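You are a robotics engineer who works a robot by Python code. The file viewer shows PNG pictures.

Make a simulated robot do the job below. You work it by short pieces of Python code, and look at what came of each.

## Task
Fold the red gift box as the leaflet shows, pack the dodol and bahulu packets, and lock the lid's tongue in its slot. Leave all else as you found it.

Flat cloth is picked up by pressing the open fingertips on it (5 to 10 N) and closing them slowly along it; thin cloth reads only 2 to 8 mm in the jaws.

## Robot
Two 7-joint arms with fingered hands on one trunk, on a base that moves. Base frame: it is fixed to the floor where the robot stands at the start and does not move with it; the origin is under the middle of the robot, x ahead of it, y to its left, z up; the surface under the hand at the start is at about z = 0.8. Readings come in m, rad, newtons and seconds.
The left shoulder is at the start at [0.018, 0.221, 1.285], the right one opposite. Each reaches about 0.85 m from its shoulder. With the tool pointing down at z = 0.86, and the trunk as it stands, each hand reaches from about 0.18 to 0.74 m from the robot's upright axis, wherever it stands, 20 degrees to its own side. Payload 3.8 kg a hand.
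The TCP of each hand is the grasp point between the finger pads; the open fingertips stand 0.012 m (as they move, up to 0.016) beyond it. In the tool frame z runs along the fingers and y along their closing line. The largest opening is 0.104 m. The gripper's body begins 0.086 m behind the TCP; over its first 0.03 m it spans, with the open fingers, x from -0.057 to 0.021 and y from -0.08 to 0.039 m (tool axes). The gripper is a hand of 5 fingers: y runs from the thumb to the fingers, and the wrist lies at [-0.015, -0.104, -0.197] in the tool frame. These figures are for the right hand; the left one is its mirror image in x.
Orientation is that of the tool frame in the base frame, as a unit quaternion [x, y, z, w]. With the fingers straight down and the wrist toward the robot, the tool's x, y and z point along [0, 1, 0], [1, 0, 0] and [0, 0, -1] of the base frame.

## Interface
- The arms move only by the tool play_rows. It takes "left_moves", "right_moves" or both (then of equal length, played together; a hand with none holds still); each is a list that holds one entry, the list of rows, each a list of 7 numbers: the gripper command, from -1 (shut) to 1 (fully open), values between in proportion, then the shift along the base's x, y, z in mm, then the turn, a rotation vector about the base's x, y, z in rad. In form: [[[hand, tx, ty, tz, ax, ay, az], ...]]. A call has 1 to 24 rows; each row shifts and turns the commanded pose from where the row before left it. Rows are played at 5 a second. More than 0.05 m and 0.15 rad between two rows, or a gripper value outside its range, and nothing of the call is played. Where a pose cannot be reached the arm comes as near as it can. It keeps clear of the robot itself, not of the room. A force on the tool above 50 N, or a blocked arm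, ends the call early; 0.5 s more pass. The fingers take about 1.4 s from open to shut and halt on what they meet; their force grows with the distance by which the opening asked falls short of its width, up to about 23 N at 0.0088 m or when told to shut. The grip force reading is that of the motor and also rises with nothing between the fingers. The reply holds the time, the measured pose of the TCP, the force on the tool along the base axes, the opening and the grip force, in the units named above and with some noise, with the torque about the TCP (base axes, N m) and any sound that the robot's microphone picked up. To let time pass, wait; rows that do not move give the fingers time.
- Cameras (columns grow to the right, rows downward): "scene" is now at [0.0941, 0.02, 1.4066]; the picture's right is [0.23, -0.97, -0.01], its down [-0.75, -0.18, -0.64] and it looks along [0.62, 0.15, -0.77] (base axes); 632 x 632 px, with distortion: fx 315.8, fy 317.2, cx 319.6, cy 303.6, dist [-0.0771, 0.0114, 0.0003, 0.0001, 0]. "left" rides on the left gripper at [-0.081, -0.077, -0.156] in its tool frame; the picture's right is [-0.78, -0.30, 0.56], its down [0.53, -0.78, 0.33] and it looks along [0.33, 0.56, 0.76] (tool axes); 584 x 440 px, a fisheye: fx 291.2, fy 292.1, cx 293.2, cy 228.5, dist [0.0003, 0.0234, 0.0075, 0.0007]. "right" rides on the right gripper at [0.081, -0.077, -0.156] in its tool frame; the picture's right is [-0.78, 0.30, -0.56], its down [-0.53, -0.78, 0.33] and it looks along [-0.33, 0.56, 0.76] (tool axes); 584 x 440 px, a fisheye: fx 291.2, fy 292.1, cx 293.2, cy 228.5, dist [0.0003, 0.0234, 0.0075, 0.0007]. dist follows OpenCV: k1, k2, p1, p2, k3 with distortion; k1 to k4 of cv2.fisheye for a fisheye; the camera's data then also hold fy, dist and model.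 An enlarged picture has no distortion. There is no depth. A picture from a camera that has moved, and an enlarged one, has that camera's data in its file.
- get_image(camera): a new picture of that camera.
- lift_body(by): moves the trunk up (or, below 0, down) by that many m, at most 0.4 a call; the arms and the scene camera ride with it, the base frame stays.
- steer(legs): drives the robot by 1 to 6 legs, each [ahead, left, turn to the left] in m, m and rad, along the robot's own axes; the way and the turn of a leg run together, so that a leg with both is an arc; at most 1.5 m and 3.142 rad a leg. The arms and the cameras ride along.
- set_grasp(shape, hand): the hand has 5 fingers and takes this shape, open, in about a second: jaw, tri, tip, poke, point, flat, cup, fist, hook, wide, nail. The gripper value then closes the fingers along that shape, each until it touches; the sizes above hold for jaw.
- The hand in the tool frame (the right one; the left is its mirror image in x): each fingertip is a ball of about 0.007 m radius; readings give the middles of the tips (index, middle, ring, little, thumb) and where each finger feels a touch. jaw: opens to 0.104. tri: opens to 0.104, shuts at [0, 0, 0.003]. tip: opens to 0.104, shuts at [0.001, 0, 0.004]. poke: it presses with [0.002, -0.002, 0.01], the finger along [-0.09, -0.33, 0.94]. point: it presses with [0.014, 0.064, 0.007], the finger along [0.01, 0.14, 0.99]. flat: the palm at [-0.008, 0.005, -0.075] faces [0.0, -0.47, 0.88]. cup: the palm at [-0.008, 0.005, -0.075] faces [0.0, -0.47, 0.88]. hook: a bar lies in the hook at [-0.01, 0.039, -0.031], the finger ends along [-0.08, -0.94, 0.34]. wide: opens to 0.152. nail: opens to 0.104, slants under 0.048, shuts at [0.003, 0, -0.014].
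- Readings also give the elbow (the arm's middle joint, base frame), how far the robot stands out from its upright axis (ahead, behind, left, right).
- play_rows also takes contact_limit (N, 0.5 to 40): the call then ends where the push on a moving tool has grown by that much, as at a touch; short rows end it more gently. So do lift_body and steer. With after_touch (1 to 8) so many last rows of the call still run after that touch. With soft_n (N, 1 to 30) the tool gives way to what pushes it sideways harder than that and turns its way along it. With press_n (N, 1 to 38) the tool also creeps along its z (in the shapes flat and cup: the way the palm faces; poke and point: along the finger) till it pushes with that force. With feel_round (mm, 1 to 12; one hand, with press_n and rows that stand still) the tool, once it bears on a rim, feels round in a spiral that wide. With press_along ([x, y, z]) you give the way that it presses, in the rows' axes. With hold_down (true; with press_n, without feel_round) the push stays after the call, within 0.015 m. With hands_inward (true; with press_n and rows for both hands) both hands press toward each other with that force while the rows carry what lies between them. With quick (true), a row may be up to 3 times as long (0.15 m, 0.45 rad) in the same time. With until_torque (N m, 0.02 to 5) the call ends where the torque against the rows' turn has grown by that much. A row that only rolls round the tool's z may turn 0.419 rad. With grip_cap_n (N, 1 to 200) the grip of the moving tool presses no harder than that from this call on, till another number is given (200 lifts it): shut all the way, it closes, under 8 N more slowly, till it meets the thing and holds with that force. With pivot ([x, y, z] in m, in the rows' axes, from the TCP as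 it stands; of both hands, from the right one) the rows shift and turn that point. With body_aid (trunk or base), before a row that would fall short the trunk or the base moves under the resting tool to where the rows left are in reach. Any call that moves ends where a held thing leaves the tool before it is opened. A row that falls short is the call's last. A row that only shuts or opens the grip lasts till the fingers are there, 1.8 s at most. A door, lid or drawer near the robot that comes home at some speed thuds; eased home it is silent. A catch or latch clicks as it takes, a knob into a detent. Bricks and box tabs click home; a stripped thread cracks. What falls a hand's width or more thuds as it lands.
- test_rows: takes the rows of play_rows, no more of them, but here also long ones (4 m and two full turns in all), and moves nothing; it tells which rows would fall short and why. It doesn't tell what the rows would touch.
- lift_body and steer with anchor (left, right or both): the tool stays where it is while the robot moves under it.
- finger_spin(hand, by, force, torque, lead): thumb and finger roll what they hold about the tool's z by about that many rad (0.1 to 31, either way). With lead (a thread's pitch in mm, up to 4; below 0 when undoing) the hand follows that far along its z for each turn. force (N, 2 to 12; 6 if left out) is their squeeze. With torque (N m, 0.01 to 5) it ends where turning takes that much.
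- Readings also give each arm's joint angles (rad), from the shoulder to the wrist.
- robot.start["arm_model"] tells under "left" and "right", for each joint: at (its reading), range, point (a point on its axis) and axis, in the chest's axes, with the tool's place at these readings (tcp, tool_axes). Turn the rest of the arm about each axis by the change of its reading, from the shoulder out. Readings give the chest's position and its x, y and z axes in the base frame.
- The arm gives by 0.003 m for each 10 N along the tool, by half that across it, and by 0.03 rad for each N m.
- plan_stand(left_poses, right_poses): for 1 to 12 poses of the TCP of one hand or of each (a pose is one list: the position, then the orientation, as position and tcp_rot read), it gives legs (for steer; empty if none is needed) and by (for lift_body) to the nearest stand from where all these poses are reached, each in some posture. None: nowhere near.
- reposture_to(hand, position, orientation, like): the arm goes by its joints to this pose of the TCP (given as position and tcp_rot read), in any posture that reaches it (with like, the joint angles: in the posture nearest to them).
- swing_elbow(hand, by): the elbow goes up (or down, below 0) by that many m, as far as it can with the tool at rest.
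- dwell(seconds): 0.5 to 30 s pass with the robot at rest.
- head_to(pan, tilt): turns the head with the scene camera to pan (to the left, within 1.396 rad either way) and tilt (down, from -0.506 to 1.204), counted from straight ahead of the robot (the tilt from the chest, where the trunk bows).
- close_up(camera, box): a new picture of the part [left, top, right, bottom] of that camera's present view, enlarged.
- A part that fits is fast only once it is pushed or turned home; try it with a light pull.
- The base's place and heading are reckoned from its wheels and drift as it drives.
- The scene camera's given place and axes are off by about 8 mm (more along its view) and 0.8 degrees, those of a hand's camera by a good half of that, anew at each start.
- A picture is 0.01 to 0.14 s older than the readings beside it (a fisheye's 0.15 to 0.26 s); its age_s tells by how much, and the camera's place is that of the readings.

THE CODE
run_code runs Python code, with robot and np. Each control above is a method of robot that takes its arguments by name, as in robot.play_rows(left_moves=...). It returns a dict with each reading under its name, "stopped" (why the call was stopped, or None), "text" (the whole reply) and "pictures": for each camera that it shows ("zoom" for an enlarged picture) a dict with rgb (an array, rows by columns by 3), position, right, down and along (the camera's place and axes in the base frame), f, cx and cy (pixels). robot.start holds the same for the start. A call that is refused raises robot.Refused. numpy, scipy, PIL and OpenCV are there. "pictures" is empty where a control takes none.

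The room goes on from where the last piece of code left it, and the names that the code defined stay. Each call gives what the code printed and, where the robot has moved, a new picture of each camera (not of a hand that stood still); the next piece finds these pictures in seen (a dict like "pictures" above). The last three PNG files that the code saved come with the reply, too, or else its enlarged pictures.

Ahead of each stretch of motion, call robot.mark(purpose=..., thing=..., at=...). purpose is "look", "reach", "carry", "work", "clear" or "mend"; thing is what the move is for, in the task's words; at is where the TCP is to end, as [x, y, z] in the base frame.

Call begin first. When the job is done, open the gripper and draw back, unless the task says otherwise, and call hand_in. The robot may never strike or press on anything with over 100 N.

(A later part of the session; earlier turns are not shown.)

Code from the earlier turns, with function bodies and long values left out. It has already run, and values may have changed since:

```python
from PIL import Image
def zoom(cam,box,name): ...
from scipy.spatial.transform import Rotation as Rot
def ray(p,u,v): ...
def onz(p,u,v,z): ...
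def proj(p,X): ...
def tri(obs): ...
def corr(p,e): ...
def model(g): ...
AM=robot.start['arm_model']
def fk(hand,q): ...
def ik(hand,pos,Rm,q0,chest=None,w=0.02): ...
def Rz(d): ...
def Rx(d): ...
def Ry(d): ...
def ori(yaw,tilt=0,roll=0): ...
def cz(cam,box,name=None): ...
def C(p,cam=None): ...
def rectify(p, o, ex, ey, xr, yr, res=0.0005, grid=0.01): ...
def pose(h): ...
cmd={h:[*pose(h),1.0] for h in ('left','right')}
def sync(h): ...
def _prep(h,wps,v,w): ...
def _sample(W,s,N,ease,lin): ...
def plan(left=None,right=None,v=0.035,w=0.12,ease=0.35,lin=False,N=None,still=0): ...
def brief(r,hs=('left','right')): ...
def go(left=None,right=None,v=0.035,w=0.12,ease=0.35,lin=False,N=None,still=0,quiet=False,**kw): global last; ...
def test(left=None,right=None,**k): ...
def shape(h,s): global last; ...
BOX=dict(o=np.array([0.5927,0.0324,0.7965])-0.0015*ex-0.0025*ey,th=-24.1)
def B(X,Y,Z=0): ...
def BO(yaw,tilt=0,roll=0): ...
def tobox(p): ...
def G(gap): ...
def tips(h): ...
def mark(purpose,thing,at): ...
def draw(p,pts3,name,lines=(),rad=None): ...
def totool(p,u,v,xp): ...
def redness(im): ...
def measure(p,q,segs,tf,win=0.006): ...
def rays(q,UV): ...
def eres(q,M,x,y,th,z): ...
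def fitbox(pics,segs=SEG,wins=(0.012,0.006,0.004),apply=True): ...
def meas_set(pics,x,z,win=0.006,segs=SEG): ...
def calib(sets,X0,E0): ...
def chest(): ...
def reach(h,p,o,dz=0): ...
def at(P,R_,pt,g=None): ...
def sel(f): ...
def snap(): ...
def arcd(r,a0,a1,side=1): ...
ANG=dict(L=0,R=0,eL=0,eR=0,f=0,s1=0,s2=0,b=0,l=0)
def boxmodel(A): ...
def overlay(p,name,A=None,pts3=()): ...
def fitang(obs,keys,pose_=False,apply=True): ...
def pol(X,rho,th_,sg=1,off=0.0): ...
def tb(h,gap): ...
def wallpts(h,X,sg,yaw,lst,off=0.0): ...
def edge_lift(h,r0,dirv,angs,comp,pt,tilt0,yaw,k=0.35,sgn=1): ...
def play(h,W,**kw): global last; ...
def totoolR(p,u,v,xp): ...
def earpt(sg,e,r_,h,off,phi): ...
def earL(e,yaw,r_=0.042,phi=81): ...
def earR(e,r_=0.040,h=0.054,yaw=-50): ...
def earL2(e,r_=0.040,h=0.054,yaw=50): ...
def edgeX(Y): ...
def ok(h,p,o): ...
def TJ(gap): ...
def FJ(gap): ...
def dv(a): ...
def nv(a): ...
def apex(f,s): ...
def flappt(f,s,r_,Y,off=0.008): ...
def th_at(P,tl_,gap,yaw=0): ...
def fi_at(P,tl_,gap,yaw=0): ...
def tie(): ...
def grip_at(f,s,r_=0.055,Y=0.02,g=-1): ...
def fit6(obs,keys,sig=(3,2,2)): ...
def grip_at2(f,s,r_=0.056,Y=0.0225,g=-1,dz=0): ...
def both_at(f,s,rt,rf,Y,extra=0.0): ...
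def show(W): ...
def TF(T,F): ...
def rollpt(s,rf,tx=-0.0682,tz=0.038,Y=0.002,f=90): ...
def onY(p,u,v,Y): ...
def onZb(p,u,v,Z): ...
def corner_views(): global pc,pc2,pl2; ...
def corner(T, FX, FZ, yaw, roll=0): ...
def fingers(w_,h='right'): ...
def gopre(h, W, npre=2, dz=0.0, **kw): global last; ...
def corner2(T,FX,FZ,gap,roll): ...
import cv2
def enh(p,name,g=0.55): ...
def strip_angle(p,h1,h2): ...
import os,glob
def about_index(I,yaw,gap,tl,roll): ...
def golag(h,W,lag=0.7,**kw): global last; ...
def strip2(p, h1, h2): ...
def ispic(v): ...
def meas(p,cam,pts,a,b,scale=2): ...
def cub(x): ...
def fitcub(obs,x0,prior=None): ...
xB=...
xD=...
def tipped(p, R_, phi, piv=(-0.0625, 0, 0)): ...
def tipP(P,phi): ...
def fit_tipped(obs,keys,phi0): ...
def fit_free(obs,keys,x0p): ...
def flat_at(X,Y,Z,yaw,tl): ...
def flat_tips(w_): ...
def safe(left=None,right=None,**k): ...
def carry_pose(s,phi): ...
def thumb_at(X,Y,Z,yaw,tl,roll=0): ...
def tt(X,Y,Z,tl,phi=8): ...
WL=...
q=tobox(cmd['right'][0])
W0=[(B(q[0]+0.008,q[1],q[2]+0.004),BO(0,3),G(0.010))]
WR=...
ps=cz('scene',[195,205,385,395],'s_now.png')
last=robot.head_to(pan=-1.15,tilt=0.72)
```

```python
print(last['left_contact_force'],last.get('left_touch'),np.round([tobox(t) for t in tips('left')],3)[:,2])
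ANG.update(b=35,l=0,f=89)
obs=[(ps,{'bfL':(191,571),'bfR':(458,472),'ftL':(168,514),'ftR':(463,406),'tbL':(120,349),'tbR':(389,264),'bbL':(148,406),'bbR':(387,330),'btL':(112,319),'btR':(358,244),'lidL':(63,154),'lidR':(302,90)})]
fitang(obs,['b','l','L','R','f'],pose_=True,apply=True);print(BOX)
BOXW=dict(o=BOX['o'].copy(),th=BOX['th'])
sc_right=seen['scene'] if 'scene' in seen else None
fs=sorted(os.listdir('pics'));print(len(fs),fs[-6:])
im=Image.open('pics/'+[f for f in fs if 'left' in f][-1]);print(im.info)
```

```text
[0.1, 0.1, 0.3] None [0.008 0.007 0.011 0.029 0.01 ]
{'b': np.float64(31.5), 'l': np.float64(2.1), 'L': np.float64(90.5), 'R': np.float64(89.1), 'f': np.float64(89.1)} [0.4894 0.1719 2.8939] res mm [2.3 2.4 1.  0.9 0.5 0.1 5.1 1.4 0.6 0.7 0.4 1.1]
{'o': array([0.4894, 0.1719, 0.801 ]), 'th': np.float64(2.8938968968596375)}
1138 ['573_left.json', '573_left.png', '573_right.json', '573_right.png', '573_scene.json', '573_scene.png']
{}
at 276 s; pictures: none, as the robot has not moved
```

```python
import json
def loadpic(f):
    d=json.load(open('pics/'+f+'.json'));d['rgb']=np.array(Image.open('pics/'+f+'.png').convert('RGB'));return d
names=sorted([f[:-4] for f in fs if f.endswith('.png') and f[:-4]+'.json' in fs],key=lambda s:int(s.split('_')[0]))
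print(json.load(open('pics/573_left.json')))
tgt=np.array([0.2,-1.25,0.0]);c=[]
for n in names:
    if 'zoom' in n: continue
    d=json.load(open('pics/'+n+'.json'))
    if 'position' not in d: continue
    v=tgt-np.array(d['position']);a=np.degrees(np.arccos(v@np.array(d['along'])/np.linalg.norm(v)))
    if a<52: c.append((n,round(a),np.round(d['position'],2).tolist()))
print(len(c));print(c)
```

```text
1.4]), ('052_left', 22, [0.54, 0.39, 0.96]), ('052_right', 48, [0.46, 0.18, 0.97]), ('052_scene', 44, [0.14, 0.21, 1.4]), ('057_left', 23, [0.53, 0.38, 0.95]), ('057_right', 48, [0.46, 0.18, 0.97]), ('057_scene', 44, [0.14, 0.22, 1.4]), ('061_left', 22, [0.53, 0.38, 0.96]), ('061_right', 48, [0.46, 0.18, 0.97]), ('061_scene', 44, [0.14, 0.22, 1.4]), ('070_left', 22, [0.53, 0.38, 0.95]), ('070_right', 48, [0.46, 0.18, 0.97]), ('070_scene', 44, [0.14, 0.21, 1.4]), ('076_left', 15, [0.52, 0.37, 0.96]), ('076_right', 48, [0.46, 0.18, 0.97]), ('076_scene', 44, [0.14, 0.22, 1.4]), ('083_left', 14, [0.52, 0.36, 0.96]), ('083_right', 48, [0.46, 0.18, 0.97]), ('083_scene', 44, [0.14, 0.22, 1.4]), ('084_left', 14, [0.52, 0.36, 0.96]), ('089_left', 14, [0.51, 0.36, 0.97]), ('089_right', 48, [0.46, 0.18, 0.97]), ('089_scene', 44, [0.14, 0.21, 1.4]), ('092_left', 14, [0.52, 0.37, 0.97]), ('092_right', 48, [0.46, 0.18, 0.97]), ('092_scene', 44, [0.14, 0.21, 1.4]), ('098_left', 14, [0.53, 0.38, 0.96]), ('098_right', 48, [0.46, 0.18, 0.97]), ('098_scene', 44, [0.14, 0.21, 1.4]), ('102_left', 14, [0.5, 0.32, 0.93]), ('102_right', 48, [0.46, 0.18, 0.97]), ('102_scene', 44, [0.14, 0.21, 1.4]), ('105_left', 14, [0.52, 0.37, 0.97]), ('105_right', 48, [0.46, 0.18, 0.97]), ('105_scene', 44, [0.14, 0.21, 1.4]), ('109_left', 14, [0.5, 0.31, 0.94]), ('109_right', 48, [0.46, 0.18, 0.97]), ('109_scene',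 44, [0.14, 0.22, 1.4]), ('112_left', 14, [0.52, 0.37, 0.97]), ('112_right', 48, [0.46, 0.18, 0.97]), ('112_scene', 44, [0.14, 0.21, 1.4]), ('118_scene', 44, [0.14, 0.21, 1.4]), ('125_scene', 44, [0.14, 0.21, 1.4]), ('129_scene', 44, [0.14, 0.21, 1.4]), ('134_scene', 44, [0.14, 0.22, 1.4]), ('141_scene', 44, [0.14, 0.21, 1.4]), ('145_scene', 44, [0.14, 0.22, 1.4]), ('150_scene', 44, [0.14, 0.21, 1.4]), ('155_scene', 44, [0.14, 0.22, 1.4]), ('163_scene', 44, [0.14, 0.22, 1.4]), ('167_scene', 44, [0.14, 0.22, 1.4]), ('173_scene', 44, [0.14, 0.21, 1.4]), ('178_scene', 44, [0.14, 0.22, 1.4]), ('183_scene', 44, [0.14, 0.22, 1.4]), ('186_scene', 44, [0.14, 0.21, 1.4]), ('193_left', 51, [0.26, 0.09, 1.03]), ('193_scene', 44, [0.14, 0.22, 1.4]), ('197_scene', 44, [0.14, 0.22, 1.4]), ('203_left', 52, [0.27, 0.15, 1.03]), ('203_scene', 44, [0.14, 0.22, 1.4]), ('212_left', 32, [0.48, 0.32, 1.01]), ('212_scene', 44, [0.14, 0.21, 1.4]), ('219_left', 33, [0.48, 0.31, 1.01]), ('219_scene', 44, [0.14, 0.21, 1.4]), ('225_left', 33, [0.48, 0.32, 1.01]), ('225_scene', 44, [0.14, 0.21, 1.4]), ('232_left', 34, [0.48, 0.32, 1.01]), ('232_scene', 44, [0.14, 0.22, 1.4]), ('238_left', 34, [0.48, 0.32, 1.01]), ('238_scene', 44, [0.14, 0.22, 1.4]), ('249_left', 34, [0.48, 0.32, 1.01]), ('249_scene', 44, [0.14, 0.22, 1.4]), ('257_left', 34, [0.48, 0.32, 1.01]), ('257_scene', 44, [0.14, 0.21, 1.4]), ('263_left', 34, [0.48, 0.32, 1.01]), ('263_scene', 44, [0.14, 0.22, 1.4]), ('268_left', 34, [0.48, 0.32, 1.01]), ('268_scene', 44, [0.14, 0.21, 1.4]), ('273_left', 34, [0.48, 0.32, 1.01]), ('273_scene', 44, [0.14, 0.22, 1.4]), ('280_left', 34, [0.48, 0.32, 1.0]), ('280_right', 39, [0.43, 0.24, 1.11]), ('280_scene', 44, [0.14, 0.21, 1.4]), ('286_left', 34, [0.48, 0.31, 1.0]), ('286_right', 35, [0.52, 0.24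, 1.1]), ('286_scene', 44, [0.14, 0.22, 1.4]), ('292_left', 34, [0.48, 0.31, 1.0]), ('292_scene', 44, [0.14, 0.21, 1.4]), ('294_left', 34, [0.48, 0.31, 1.0]), ('294_scene', 44, [0.14, 0.21, 1.4]), ('298_left', 34, [0.48, 0.31, 1.0]), ('298_scene', 44, [0.14, 0.21, 1.4]), ('303_left', 34, [0.48, 0.32, 1.0]), ('303_scene', 44, [0.14, 0.21, 1.4]), ('310_left', 34, [0.48, 0.31, 1.0]), ('310_scene', 44, [0.14, 0.21, 1.4]), ('315_left', 34, [0.48, 0.31, 1.0]), ('315_scene', 44, [0.14, 0.21, 1.4]), ('319_left', 34, [0.48, 0.31, 1.0]), ('319_scene', 44, [0.14, 0.21, 1.4]), ('324_left', 32, [0.48, 0.1, 1.06]), ('324_scene', 44, [0.14, 0.21, 1.4]), ('331_left', 33, [0.47, 0.1, 1.01]), ('331_scene', 44, [0.14, 0.21, 1.4]), ('340_left', 33, [0.48, 0.12, 1.01]), ('340_scene', 44, [0.14, 0.21, 1.4]), ('349_left', 32, [0.48, 0.13, 1.01]), ('349_scene', 44, [0.14, 0.21, 1.4]), ('351_left', 32, [0.48, 0.13, 1.01]), ('351_scene', 44, [0.14, 0.21, 1.4]), ('354_left', 32, [0.48, 0.13, 1.01]), ('354_right', 52, [0.37, 0.23, 0.99]), ('354_scene', 44, [0.14, 0.21, 1.4]), ('364_left', 32, [0.48, 0.13, 1.01]), ('364_right', 49, [0.38, 0.23, 1.0]), ('364_scene', 44, [0.14, 0.22, 1.4]), ('371_left', 32, [0.48, 0.13, 1.01]), ('374_left', 32, [0.48, 0.13, 1.01]), ('374_scene', 44, [0.14, 0.21, 1.4]), ('379_left', 32, [0.48, 0.13, 1.01]), ('379_scene', 44, [0.14, 0.21, 1.4]), ('384_left', 32, [0.46, 0.32, 1.01]), ('384_scene', 44, [0.14, 0.21, 1.4]), ('395_left', 33, [0.46, 0.32, 1.0]), ('395_scene', 44, [0.14, 0.22, 1.4]), ('400_left', 33, [0.46, 0.32, 1.0]), ('400_scene', 44, [0.14, 0.22, 1.4]), ('405_left', 33, [0.46, 0.32, 1.01]), ('405_scene', 44, [0.14, 0.21, 1.4]), ('412_left', 33, [0.46, 0.32, 1.01]), ('412_scene', 44, [0.14, 0.22, 1.4]), ('417_left', 33, [0.46, 0.32, 1.01]), ('417_scene', 44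, [0.14, 0.22, 1.4]), ('422_left', 33, [0.46, 0.32, 1.01]), ('422_scene', 44, [0.14, 0.21, 1.4]), ('426_left', 33, [0.46, 0.32, 1.01]), ('426_scene', 44, [0.14, 0.21, 1.4]), ('433_left', 33, [0.46, 0.32, 1.01]), ('433_scene', 44, [0.14, 0.21, 1.4]), ('436_left', 33, [0.46, 0.32, 1.01]), ('436_scene', 44, [0.14, 0.21, 1.4]), ('441_left', 33, [0.46, 0.32, 1.0]), ('441_right', 50, [0.38, 0.21, 0.99]), ('441_scene', 44, [0.14, 0.21, 1.4]), ('446_left', 33, [0.46, 0.32, 1.0]), ('446_right', 50, [0.38, 0.21, 0.99]), ('446_scene', 44, [0.14, 0.21, 1.4]), ('450_left', 25, [0.38, 0.33, 1.03]), ('450_right', 50, [0.38, 0.21, 0.99]), ('450_scene', 44, [0.14, 0.21, 1.4]), ('456_left', 26, [0.39, 0.33, 1.01]), ('456_right', 50, [0.38, 0.21, 0.99]), ('456_scene', 44, [0.14, 0.22, 1.4]), ('459_left', 25, [0.38, 0.33, 1.01]), ('459_right', 50, [0.38, 0.21, 0.99]), ('459_scene', 44, [0.14, 0.21, 1.4]), ('462_left', 25, [0.38, 0.33, 1.01]), ('462_right', 50, [0.39, 0.21, 0.99]), ('462_scene', 44, [0.14, 0.21, 1.4]), ('471_left', 25, [0.39, 0.33, 1.02]), ('471_right', 50, [0.39, 0.21, 0.99]), ('471_scene', 44, [0.14, 0.21, 1.4]), ('474_left', 26, [0.39, 0.33, 1.01]), ('474_right', 50, [0.39, 0.21, 0.99]), ('474_scene', 44, [0.14, 0.22, 1.4]), ('477_left', 26, [0.38, 0.33, 1.01]), ('477_right', 48, [0.39, 0.21, 0.99]), ('477_scene', 44, [0.14, 0.21, 1.4]), ('480_left', 26, [0.38, 0.33, 1.01]), ('480_right', 48, [0.39, 0.21, 0.98]), ('480_scene', 44, [0.14, 0.21, 1.4]), ('485_left', 26, [0.39, 0.33, 1.01]), ('485_right', 48, [0.39, 0.21, 0.98]), ('485_scene', 44, [0.14, 0.22, 1.4]), ('489_left', 26, [0.39, 0.33, 1.01]), ('489_right', 48, [0.39, 0.21, 0.98]), ('489_scene', 44, [0.14, 0.22, 1.4]), ('494_left', 46, [0.49, 0.43, 1.0]), ('494_right', 47, [0.39, 0.23, 1.01]), ('494_scene', 44, [0.14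, 0.21, 1.4]), ('499_left', 46, [0.48, 0.43, 1.0]), ('499_scene', 44, [0.14, 0.22, 1.4]), ('508_left', 39, [0.57, 0.39, 0.98]), ('508_right', 48, [0.4, 0.21, 1.02]), ('508_scene', 44, [0.14, 0.21, 1.4]), ('514_left', 39, [0.57, 0.39, 0.98]), ('514_right', 48, [0.4, 0.21, 1.02]), ('514_scene', 44, [0.14, 0.21, 1.4]), ('518_left', 45, [0.47, 0.45, 0.98]), ('518_scene', 44, [0.14, 0.21, 1.4]), ('525_left', 43, [0.49, 0.4, 0.98]), ('525_right', 51, [0.36, 0.23, 1.03]), ('525_scene', 44, [0.14, 0.21, 1.4]), ('532_left', 37, [0.54, 0.39, 0.97]), ('532_right', 50, [0.36, 0.23, 1.03]), ('532_scene', 44, [0.14, 0.21, 1.4]), ('538_left', 39, [0.54, 0.4, 0.96]), ('538_scene', 44, [0.14, 0.21, 1.4]), ('547_left', 40, [0.52, 0.41, 0.95]), ('547_right', 51, [0.35, 0.24, 1.01]), ('547_scene', 44, [0.14, 0.21, 1.4]), ('553_left', 43, [0.52, 0.37, 0.98]), ('553_right', 51, [0.35, 0.24, 1.01]), ('553_scene', 44, [0.14, 0.22, 1.4]), ('558_left', 48, [0.5, 0.33, 1.02]), ('558_right', 51, [0.35, 0.24, 1.01]), ('558_scene', 44, [0.14, 0.22, 1.4]), ('566_right', 51, [0.35, 0.24, 1.01]), ('566_scene', 44, [0.14, 0.22, 1.4]), ('573_right', 48, [0.31, 0.17, 1.12]), ('573_scene', 8, [0.09, 0.15, 1.42])]
at 276 s; pictures: none, as the robot has not moved
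```

```python
def floorgrid(n,name,sc=2):
    p=loadpic(n);cam=n.split('_')[1];p['cam']=cam;q=C(p)
    im=cv2.resize(p['rgb'],None,fx=sc,fy=sc,interpolation=cv2.INTER_CUBIC)
    for X in np.arange(-1.5,1.01,0.25):
        for Y in np.arange(-2.5,0.01,0.25):
            P_=np.array([X,Y,0.]);v=P_-q['position']
            if v@np.array(q['along'])/np.linalg.norm(v)<0.35: continue
            u,w=proj(q,P_)[0]*sc
            if 0<=u<im.shape[1] and 0<=w<im.shape[0]:
                cv2.circle(im,(int(u),int(w)),2,(255,255,0),-1)
                if round(X*4)%2==0 and round(Y*4)%2==0: cv2.putText(im,'%.1f,%.1f'%(X,Y),(int(u)+3,int(w)-3),0,0.4,(255,255,0),1)
    Image.fromarray(im).save(name);return p
g1=floorgrid('450_left','t1.png');g2=floorgrid('286_right','t2.png');g3=floorgrid('102_left','f.png')
```

```text
at 276 s; pictures: t1.png, t2.png, f.png
```

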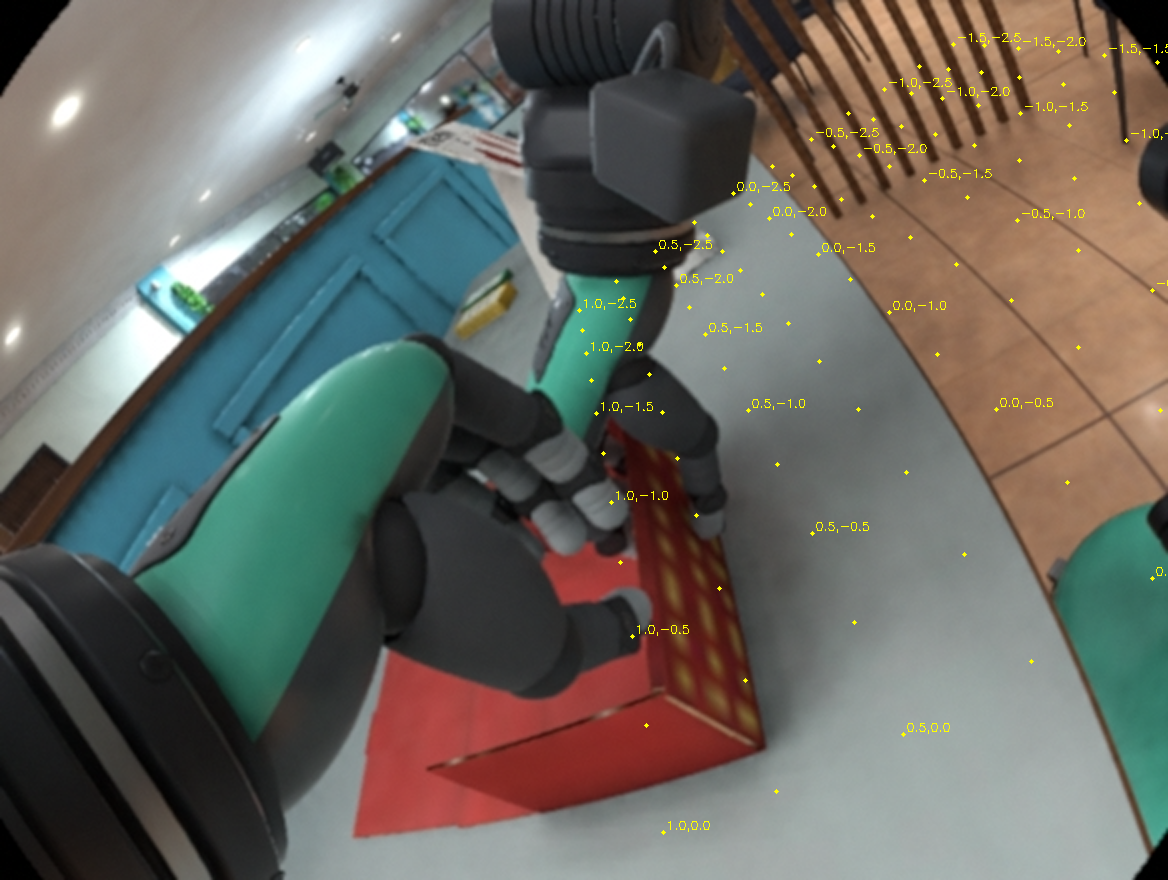

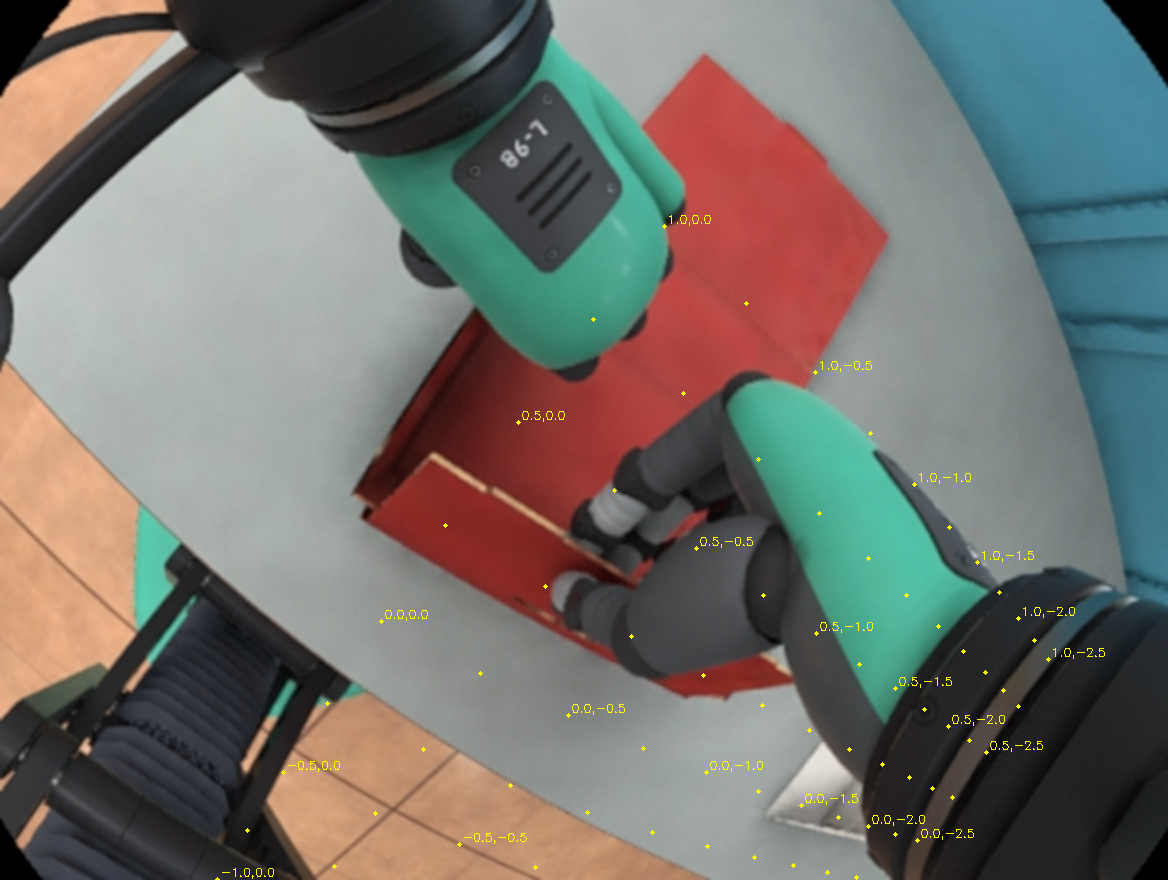

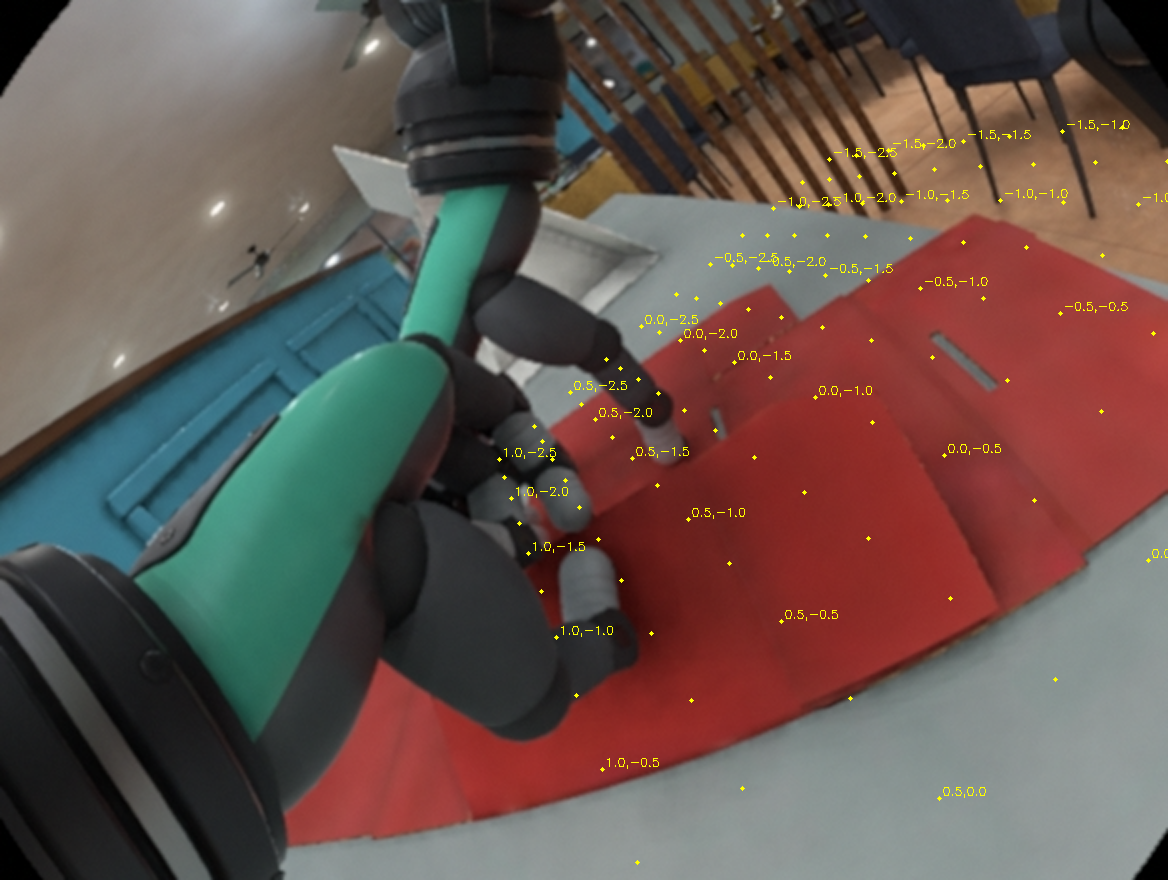

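```python
pA=loadpic('573_scene');pA['cam']='scene'
pB=loadpic('566_scene');pB['cam']='scene'
z1=cz('scene',[230,60,410,260],'t1.png')
print(pA['position'],pB['position'])
Image.fromarray(cv2.resize(pB['rgb'][40:340,60:632],None,fx=2,fy=2,interpolation=cv2.INTER_CUBIC)).save('t2.png')
```

```text
[0.0891, 0.1543, 1.418] [0.14, 0.2151, 1.4012]
at 276 s; pictures: t1.png, t2.png
```

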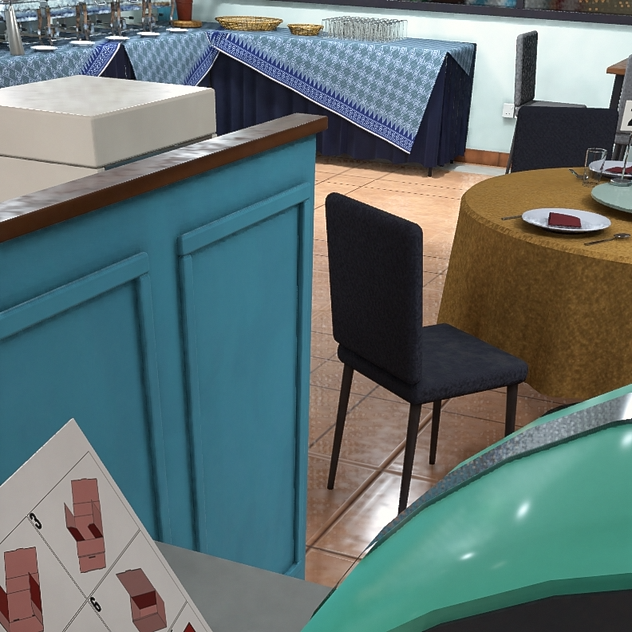

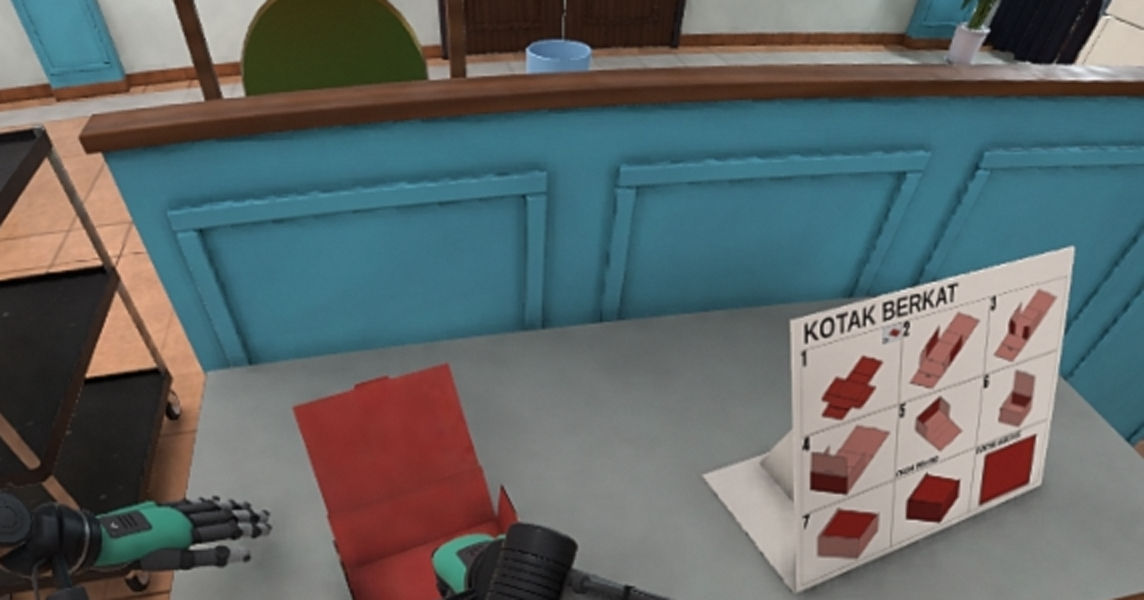

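```python
def pick(n):
    p=loadpic(n);p['cam']=n.split('_')[1];return p
# first scene picture (robot at origin) for a wide baseline
first=[n for n in names if n.endswith('scene')][:8];print(first,[loadpic(n)['position'] for n in first])
p1=pick(first[0]);p2=pick(first[2])
Image.fromarray(np.hstack([p1['rgb'],p2['rgb']])).save('t2.png')
print('floor end',onz(C(z1),304,600,0.0),'chair legs',onz(C(z1),331,489,0),onz(C(z1),402,512,0))
for z in (1.05,1.1,1.15,1.2): print(z,'cap right end',onz(C(z1),327,116,z),'cap left end',onz(C(pB),60+80/2,40+135/2,z),'mid',onz(C(pB),60+600/2,40+84/2,z))
```

```text
['000_scene', '001_scene', '005_scene', '026_scene', '036_scene', '041_scene', '044_scene', '052_scene'] [[0.0941, 0.02, 1.4066], [0.0941, 0.02, 1.4066], [0.0889, -0.042, 1.4113], [0.1408, 0.2145, 1.4026], [0.1411, 0.2147, 1.4026], [0.1412, 0.2148, 1.4025], [0.1407, 0.2151, 1.4026], [0.14, 0.2149, 1.4024]]
floor end [ 0.6806 -1.9912  0.    ] chair legs [ 0.784  -2.6704  0.    ] [ 0.5261 -2.5893  0.    ]
1.05 cap right end [ 0.7981 -2.5146  1.05  ] cap left end [1.2702 0.4964 1.05  ] mid [ 1.1692 -0.2947  1.05  ]
1.1 cap right end [ 0.7033 -2.1563  1.1   ] cap left end [1.1118 0.4584 1.1   ] mid [ 1.0249 -0.223   1.1   ]
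1.15 cap right end [ 0.6084 -1.7979  1.15  ] cap left end [0.9535 0.4205 1.15  ] mid [ 0.8805 -0.1514  1.15  ]
1.2 cap right end [ 0.5136 -1.4396  1.2   ] cap left end [0.7952 0.3825 1.2   ] mid [ 0.7362 -0.0797  1.2   ]
at 276 s; pictures: t2.png
```

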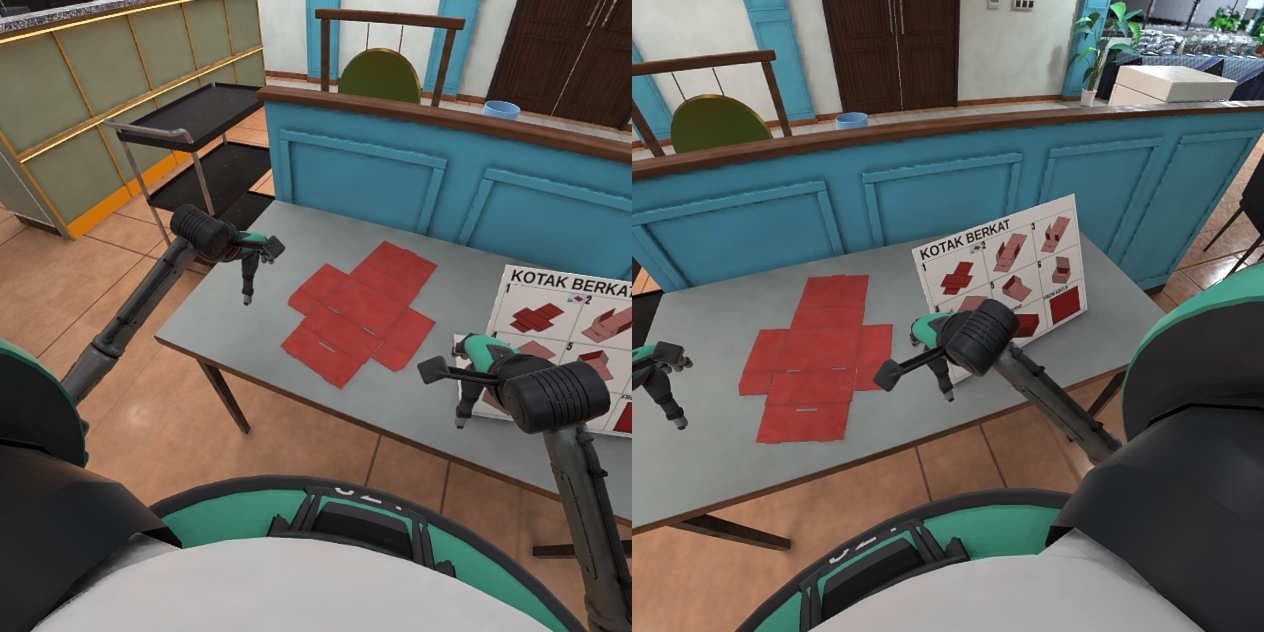

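```python
print('cap left',tri([(C(p1),257,94),(C(pB),100,107.5)]))
print('foot right',onz(C(p2),1163-632,288,0.0),'table corners',onz(C(p2),1083-632,232,0.801),'front edge',onz(C(p2),1126-632,366,0.801),onz(C(p2),640-632,523,0.801))
def gp_(x,h):
    return [x[0],x[1],0.815]+list(Rot.from_matrix(ori(x[2]+90)).as_quat())
print(robot.plan_stand(right_poses=[gp_(xB,'right')],left_poses=[gp_(xD,'left')])['text'])
print(robot.plan_stand(right_poses=[gp_(xB,'right'),gp_(xD,'right')])['text'])
```

```text
cap left (array([1.0056, 0.4333, 1.1301]), [3.3, 3.3])
foot right [ 0.6896 -2.0009  0.    ] table corners [ 0.6608 -0.8723  0.801 ] front edge [ 0.2143 -0.5775  0.801 ] [0.3699 0.4036 0.801 ]
legs: [[0.6, -1.2, 0.0], [0.0, 0.0, 1.047]]
by: -0.2
legs: [[0.15, -0.525, 0.0], [0.0, 0.0, 0.524]]
by: -0.2
at 276 s; pictures: scene
```

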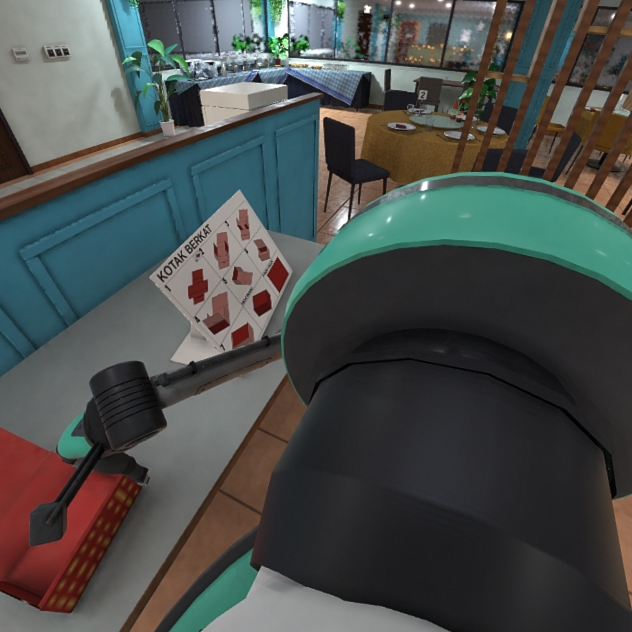

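```python
print('foot FR',onz(C(pB),509,412,0.0),'foot FL',onz(C(pB),243,470,0.0),onz(C(p1),246,432,0.0),onz(C(p2),789-632,545,0.0))
pr1=pick('525_right');pr2=pick('573_right')
Image.fromarray(np.hstack([pr1['rgb'],pr2['rgb']])).save('t1.png')
rob=np.array([0.0512,0.243,0]);Rr=Rz(np.degrees(-0.158))
ims=[]
for z in (0.0,0.15,0.28):
    ims.append(rectify(C(pr1),rob+[0,0,z],Rr[:,0],Rr[:,1],(-0.1,0.5),(-0.45,0.45),res=0.002,grid=0.05))
Image.fromarray(np.hstack(ims)).save('t2.png')
```

```text
foot FR [ 0.2383 -0.7542  0.    ] foot FL [0.4229 0.4356 0.    ] [0.4196 0.4443 0.    ] [0.425  0.4384 0.    ]
at 276 s; pictures: t1.png, t2.png
```

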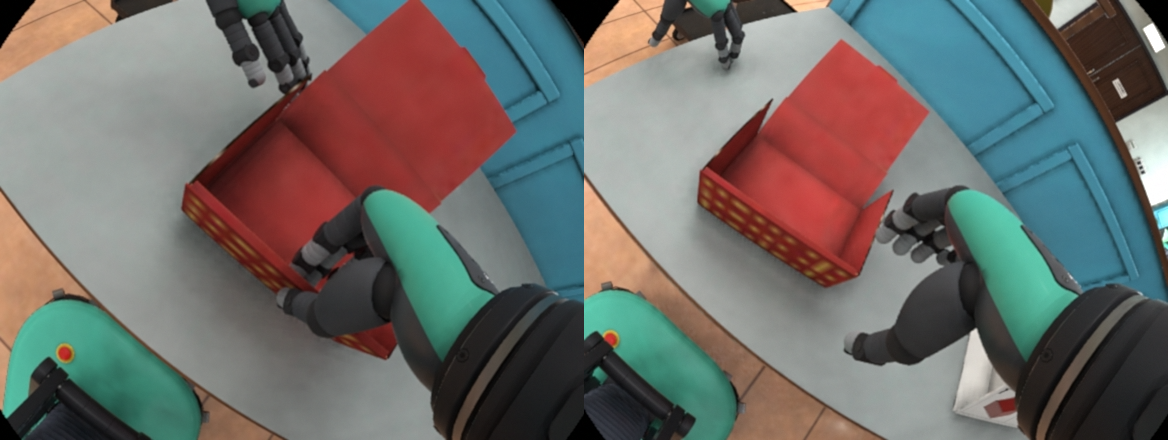

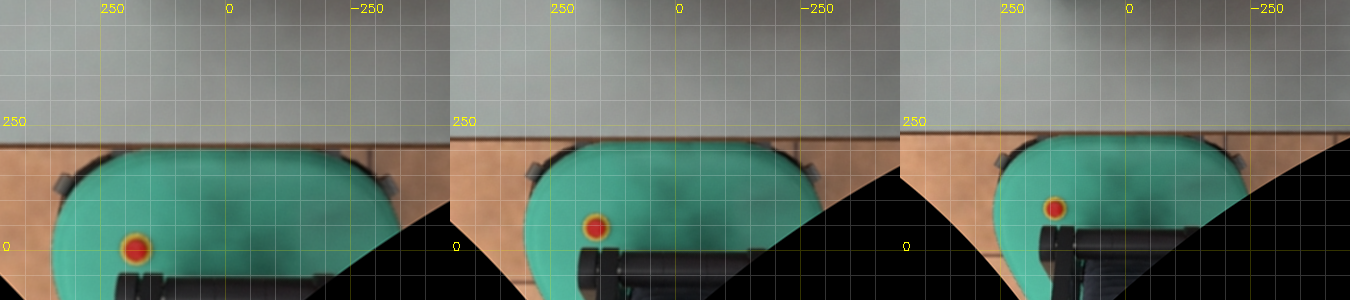

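```python
def robpose(): 
    x_,y_,h_=last['robot x, y, heading'];return np.array([x_,y_,0.]),np.degrees(h_)
def RB(a,l,z):
    o,h=robpose();return o+Rz(h)@np.array([a,l,z])
def RO(yaw,tilt=0,roll=0): return ori(robpose()[1]+yaw,tilt,roll)
def torob(p):
    o,h=robpose();return Rz(-h)@(np.array(p)-o)
sync('left');sync('right')
print(torob(cmd['left'][0]),torob(cmd['right'][0]))
pl0=cmd['left'][0]
WL=[(pl0+[-0.02,0,0.06],cmd['left'][1],G(0.1)),(RB(0.43,0.25,0.98),RO(-30,-10),G(0.085)),(RB(0.38,0.20,1.02),RO(-5,-20),G(0.075))]
WR=[(RB(0.39,-0.16,1.02),RO(10,-20),G(0.08))]
print(safe(left=WL,right=WR))
for h,w_ in (('left',WL[-1]),('right',WR[-1])):
    q,e1,e2,P=ik(h,w_[0],w_[1],np.array(last[h+'_joint angles']),chest());print(h,q.round(2),torob(P[3]).round(2))
```

```text
[0.4961 0.2789 0.8127] [ 0.3603 -0.0892  0.9605]
NOT SAFE: left hand would fall short: row 10, 11 (row 10: joint 4 at its end (1 is at the shoulder); short by 0.008 m and 0.035 rad; the last pose is in reach with the trunk moved by 0.05 m; with body_aid the robot looks for a place from which the rows are in reach)
right hand would fall short: row 8, 9, 10 (row 8: joint 4 at its end (1 is at the shoulder); short by 0.005 m and 0.017 rad; the last pose is i
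False
left [-0.26  0.25  0.    2.48  0.2  -1.21  0.11] [-0.03  0.3   1.  ]
right [ 0.27  1.2  -0.69  2.48  0.19 -1.05  1.11] [ 0.07 -0.48  1.17]
at 276 s; pictures: scene
```

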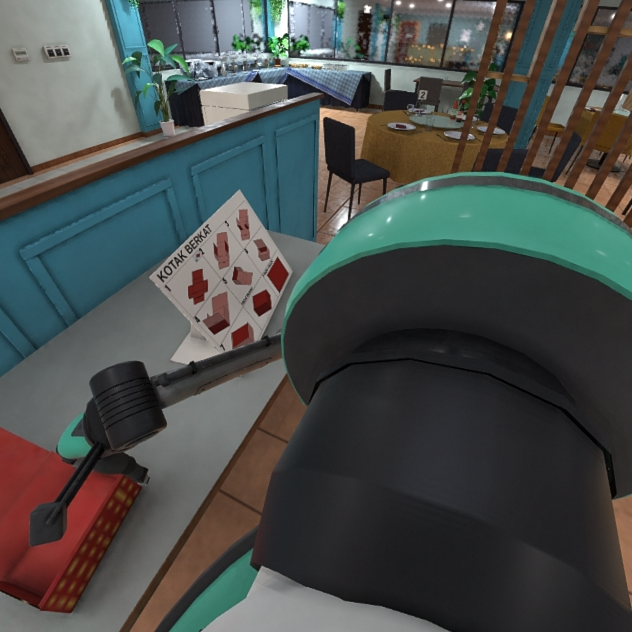

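```python
p=robot.get_image(camera='scene')
from PIL import Image
Image.fromarray(p['pictures']['scene']['rgb']).save('s0.png')
for a,l,z,yaw,tilt in [(0.42,0.2,0.98,0,0),(0.42,0.17,1.0,0,0),(0.45,0.17,1.0,0,-10),(0.45,0.17,1.05,0,0),(0.40,0.15,0.98,0,0),(0.45,0.15,1.05,0,-15),(0.45,0.15,1.05,-15,-15)]:
    print(a,l,z,yaw,tilt)
    reach('left',RB(a,l,z),RO(yaw,tilt));reach('right',RB(a,-l,z),RO(-yaw,tilt))
    print('  ',ok('left',RB(a,l,z),RO(yaw,tilt)),'|',ok('right',RB(a,-l,z),RO(-yaw,tilt)))
```

```text
0.42 0.2 0.98 0 0
left [0.497 0.374 0.98 ] [ 0.29  0.91 -0.51  2.28  0.47 -1.41  0.84] 0.0 0.0 elbow [0.21 0.67 1.11] wrist [0.4  0.41 1.18]
right [ 0.434 -0.021  0.98 ] [ 0.38  1.04 -0.63  2.28  0.53 -1.34  0.95] 0.0 0.0 elbow [ 0.08 -0.23  1.14] wrist [ 0.33 -0.02  1.18]
   ok | ok
0.42 0.17 1.0 0 0
left [0.493 0.345 1.   ] [ 0.41  0.83 -0.6   2.29  0.46 -1.53  0.88] 0.0 0.0 elbow [0.23 0.65 1.1 ] wrist [0.39 0.38 1.2 ]
right [0.439 0.009 1.   ] [ 0.46  0.92 -0.66  2.3   0.5  -1.48  0.94] 0.0 0.0 elbow [ 0.1  -0.21  1.12] wrist [0.33 0.01 1.2 ]
   ok | ok
0.45 0.17 1.0 0 -10
left [0.522 0.34  1.   ] [ 0.21  0.65 -0.44  2.28  0.19 -1.41  0.72] 0.0 0.0 elbow [0.2  0.61 1.05] wrist [0.39 0.38 1.18]
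right [0.469 0.004 1.   ] [ 0.42  0.93 -0.69  2.28  0.31 -1.33  0.99] 0.0 0.0 elbow [ 0.09 -0.21  1.12] wrist [0.33 0.01 1.18]
   ok | ok
0.45 0.17 1.05 0 0
left [0.522 0.34  1.05 ] [ 0.66  0.84 -0.67  2.22  0.62 -1.59  0.89] 0.0 0.0 elbow [0.28 0.64 1.13] wrist [0.42 0.37 1.25]
right [0.469 0.004 1.05 ] [ 0.61  0.84 -0.61  2.22  0.61 -1.6   0.86] 0.0 0.0 elbow [ 0.14 -0.2   1.12] wrist [0.36 0.01 1.25]
   ok | ok
0.4 0.15 0.98 0 0
left [0.47  0.328 0.98 ] [ 0.31  0.75 -0.61  2.32  0.33 -1.55  0.88] 0.0 0.0 elbow [0.22 0.63 1.07] wrist [0.37 0.36 1.18]
right [0.423 0.032 0.98 ] [ 0.41  0.89 -0.72  2.33  0.4  -1.5   1.  ] 0.0 0.0 elbow [ 0.1  -0.2   1.11] wrist [0.32 0.03 1.18]
   ok | ok
0.45 0.15 1.05 0 -15
left [0.519 0.32  1.05 ] [ 0.29  0.61 -0.48  2.36  0.14 -1.51  0.73] 0.0 0.0 elbow [0.22 0.6  1.05] wrist [0.37 0.36 1.21]
right [0.472 0.024 1.05 ] [ 0.49  0.88 -0.68  2.36  0.27 -1.44  1.  ] 0.0 0.0 elbow [ 0.11 -0.2   1.11] wrist [0.32 0.03 1.21]
   ok | ok
0.45 0.15 1.05 -15 -15
left [0.519 0.32  1.05 ] [ 0.25  0.72 -0.37  2.34  0.43 -1.3   0.52] 0.0 0.0 elbow [0.21 0.63 1.07] wrist [0.39 0.4  1.21]
right [0.472 0.024 1.05 ] [ 0.46  1.03 -0.62  2.35  0.51 -1.15  0.8 ] 0.0 0.0 elbow [ 0.09 -0.23  1.14] wrist [ 0.32 -0.01  1.21]
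   ok | ok
at 276 s; pictures: scene, s0.png
```

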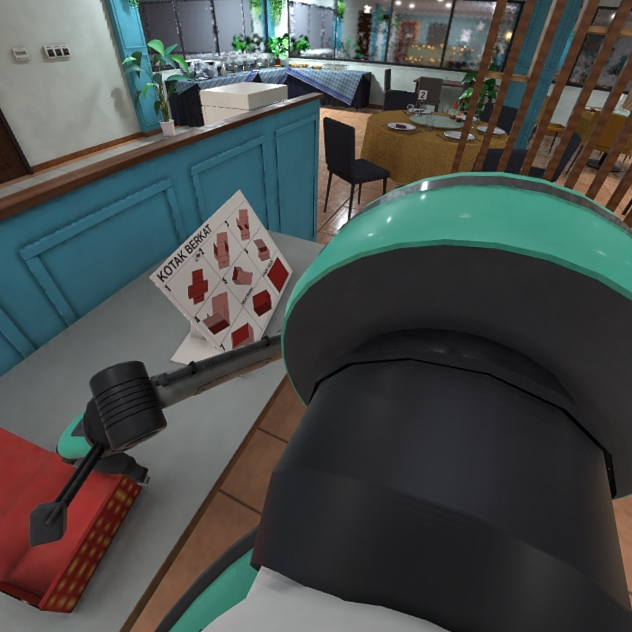

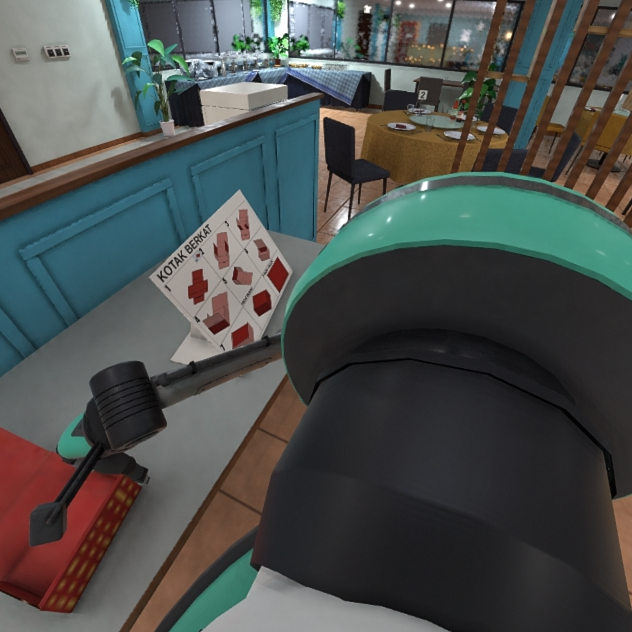

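```python
print(AM['right']['range'])
o0,h0=robpose()
c0=chest()
cp_r=torob(c0[0]);cA_r=c0[1]@Rz(h0)   # chest axes in robot frame (rows)
print(cp_r,cA_r)
def chest_at(x,y,h,dz):
    return (np.array([x,y,0])+Rz(h)@cp_r+[0,0,dz], cA_r@Rz(-h))
def to_here(p,R,x,y,h):
    pr=Rz(-h)@(np.array(p)-[x,y,0]);o,hh=robpose()
    return o+Rz(hh)@pr, Rz(hh-h)@R
def pq(p,R): return [float(a) for a in p]+[float(a) for a in Rot.from_matrix(R).as_quat()]
pD=np.array([0.698,-0.647,0.813]);pB=np.array([0.6885,-0.541,0.815])
import inspect
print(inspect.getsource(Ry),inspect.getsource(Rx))
for hand in ('left','right'):
    for r_ in (15,-15):
        R=ori(0,0,r_);w=R@np.array([-0.015 if hand=='right' else 0.015,-0.104,-0.197]);print(hand,r_,w.round(3))
for (x,y,h) in [(0.30,-1.125,62),(0.25,-1.10,50),(0.26,-1.10,62),(0.24,-1.09,70),(0.22,-1.09,60)]:
    for rl in (15,-15):
        L=to_here(pD,ori(74,-4,rl),x,y,h)
        r=robot.plan_stand(left_poses=[pq(*L)]);print((x,y,h),'L',rl,r['text'][:150])
    Rr=to_here(pB,ori(69,-6,0),x,y,h)
    r=robot.plan_stand(right_poses=[pq(*Rr)]);print((x,y,h),'R',r['text'][:150])
```

```text
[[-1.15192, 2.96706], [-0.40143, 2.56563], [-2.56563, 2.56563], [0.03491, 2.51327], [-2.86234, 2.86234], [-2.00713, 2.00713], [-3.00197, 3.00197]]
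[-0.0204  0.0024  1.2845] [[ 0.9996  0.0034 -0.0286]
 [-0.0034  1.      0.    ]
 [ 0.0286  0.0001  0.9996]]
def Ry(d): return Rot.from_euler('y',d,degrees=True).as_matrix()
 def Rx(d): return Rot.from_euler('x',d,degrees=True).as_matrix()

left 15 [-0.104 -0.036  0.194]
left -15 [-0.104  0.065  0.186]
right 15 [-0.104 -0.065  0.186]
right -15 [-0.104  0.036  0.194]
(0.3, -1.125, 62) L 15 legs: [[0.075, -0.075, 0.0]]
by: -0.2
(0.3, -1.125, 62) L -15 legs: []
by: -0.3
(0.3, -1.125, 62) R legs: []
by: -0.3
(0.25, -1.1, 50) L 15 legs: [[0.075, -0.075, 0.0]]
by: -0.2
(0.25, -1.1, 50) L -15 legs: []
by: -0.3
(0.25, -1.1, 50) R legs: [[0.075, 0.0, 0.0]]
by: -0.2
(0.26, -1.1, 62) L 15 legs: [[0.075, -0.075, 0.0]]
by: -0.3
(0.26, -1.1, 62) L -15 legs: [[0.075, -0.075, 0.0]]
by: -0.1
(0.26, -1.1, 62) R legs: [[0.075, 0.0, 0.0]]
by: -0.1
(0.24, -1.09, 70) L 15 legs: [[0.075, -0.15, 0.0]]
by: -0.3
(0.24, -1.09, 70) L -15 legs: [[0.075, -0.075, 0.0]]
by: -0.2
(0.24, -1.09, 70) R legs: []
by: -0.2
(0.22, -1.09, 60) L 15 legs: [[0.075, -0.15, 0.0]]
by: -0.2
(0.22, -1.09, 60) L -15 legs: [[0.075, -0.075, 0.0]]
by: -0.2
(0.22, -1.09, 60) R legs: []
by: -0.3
at 276 s; pictures: scene
```

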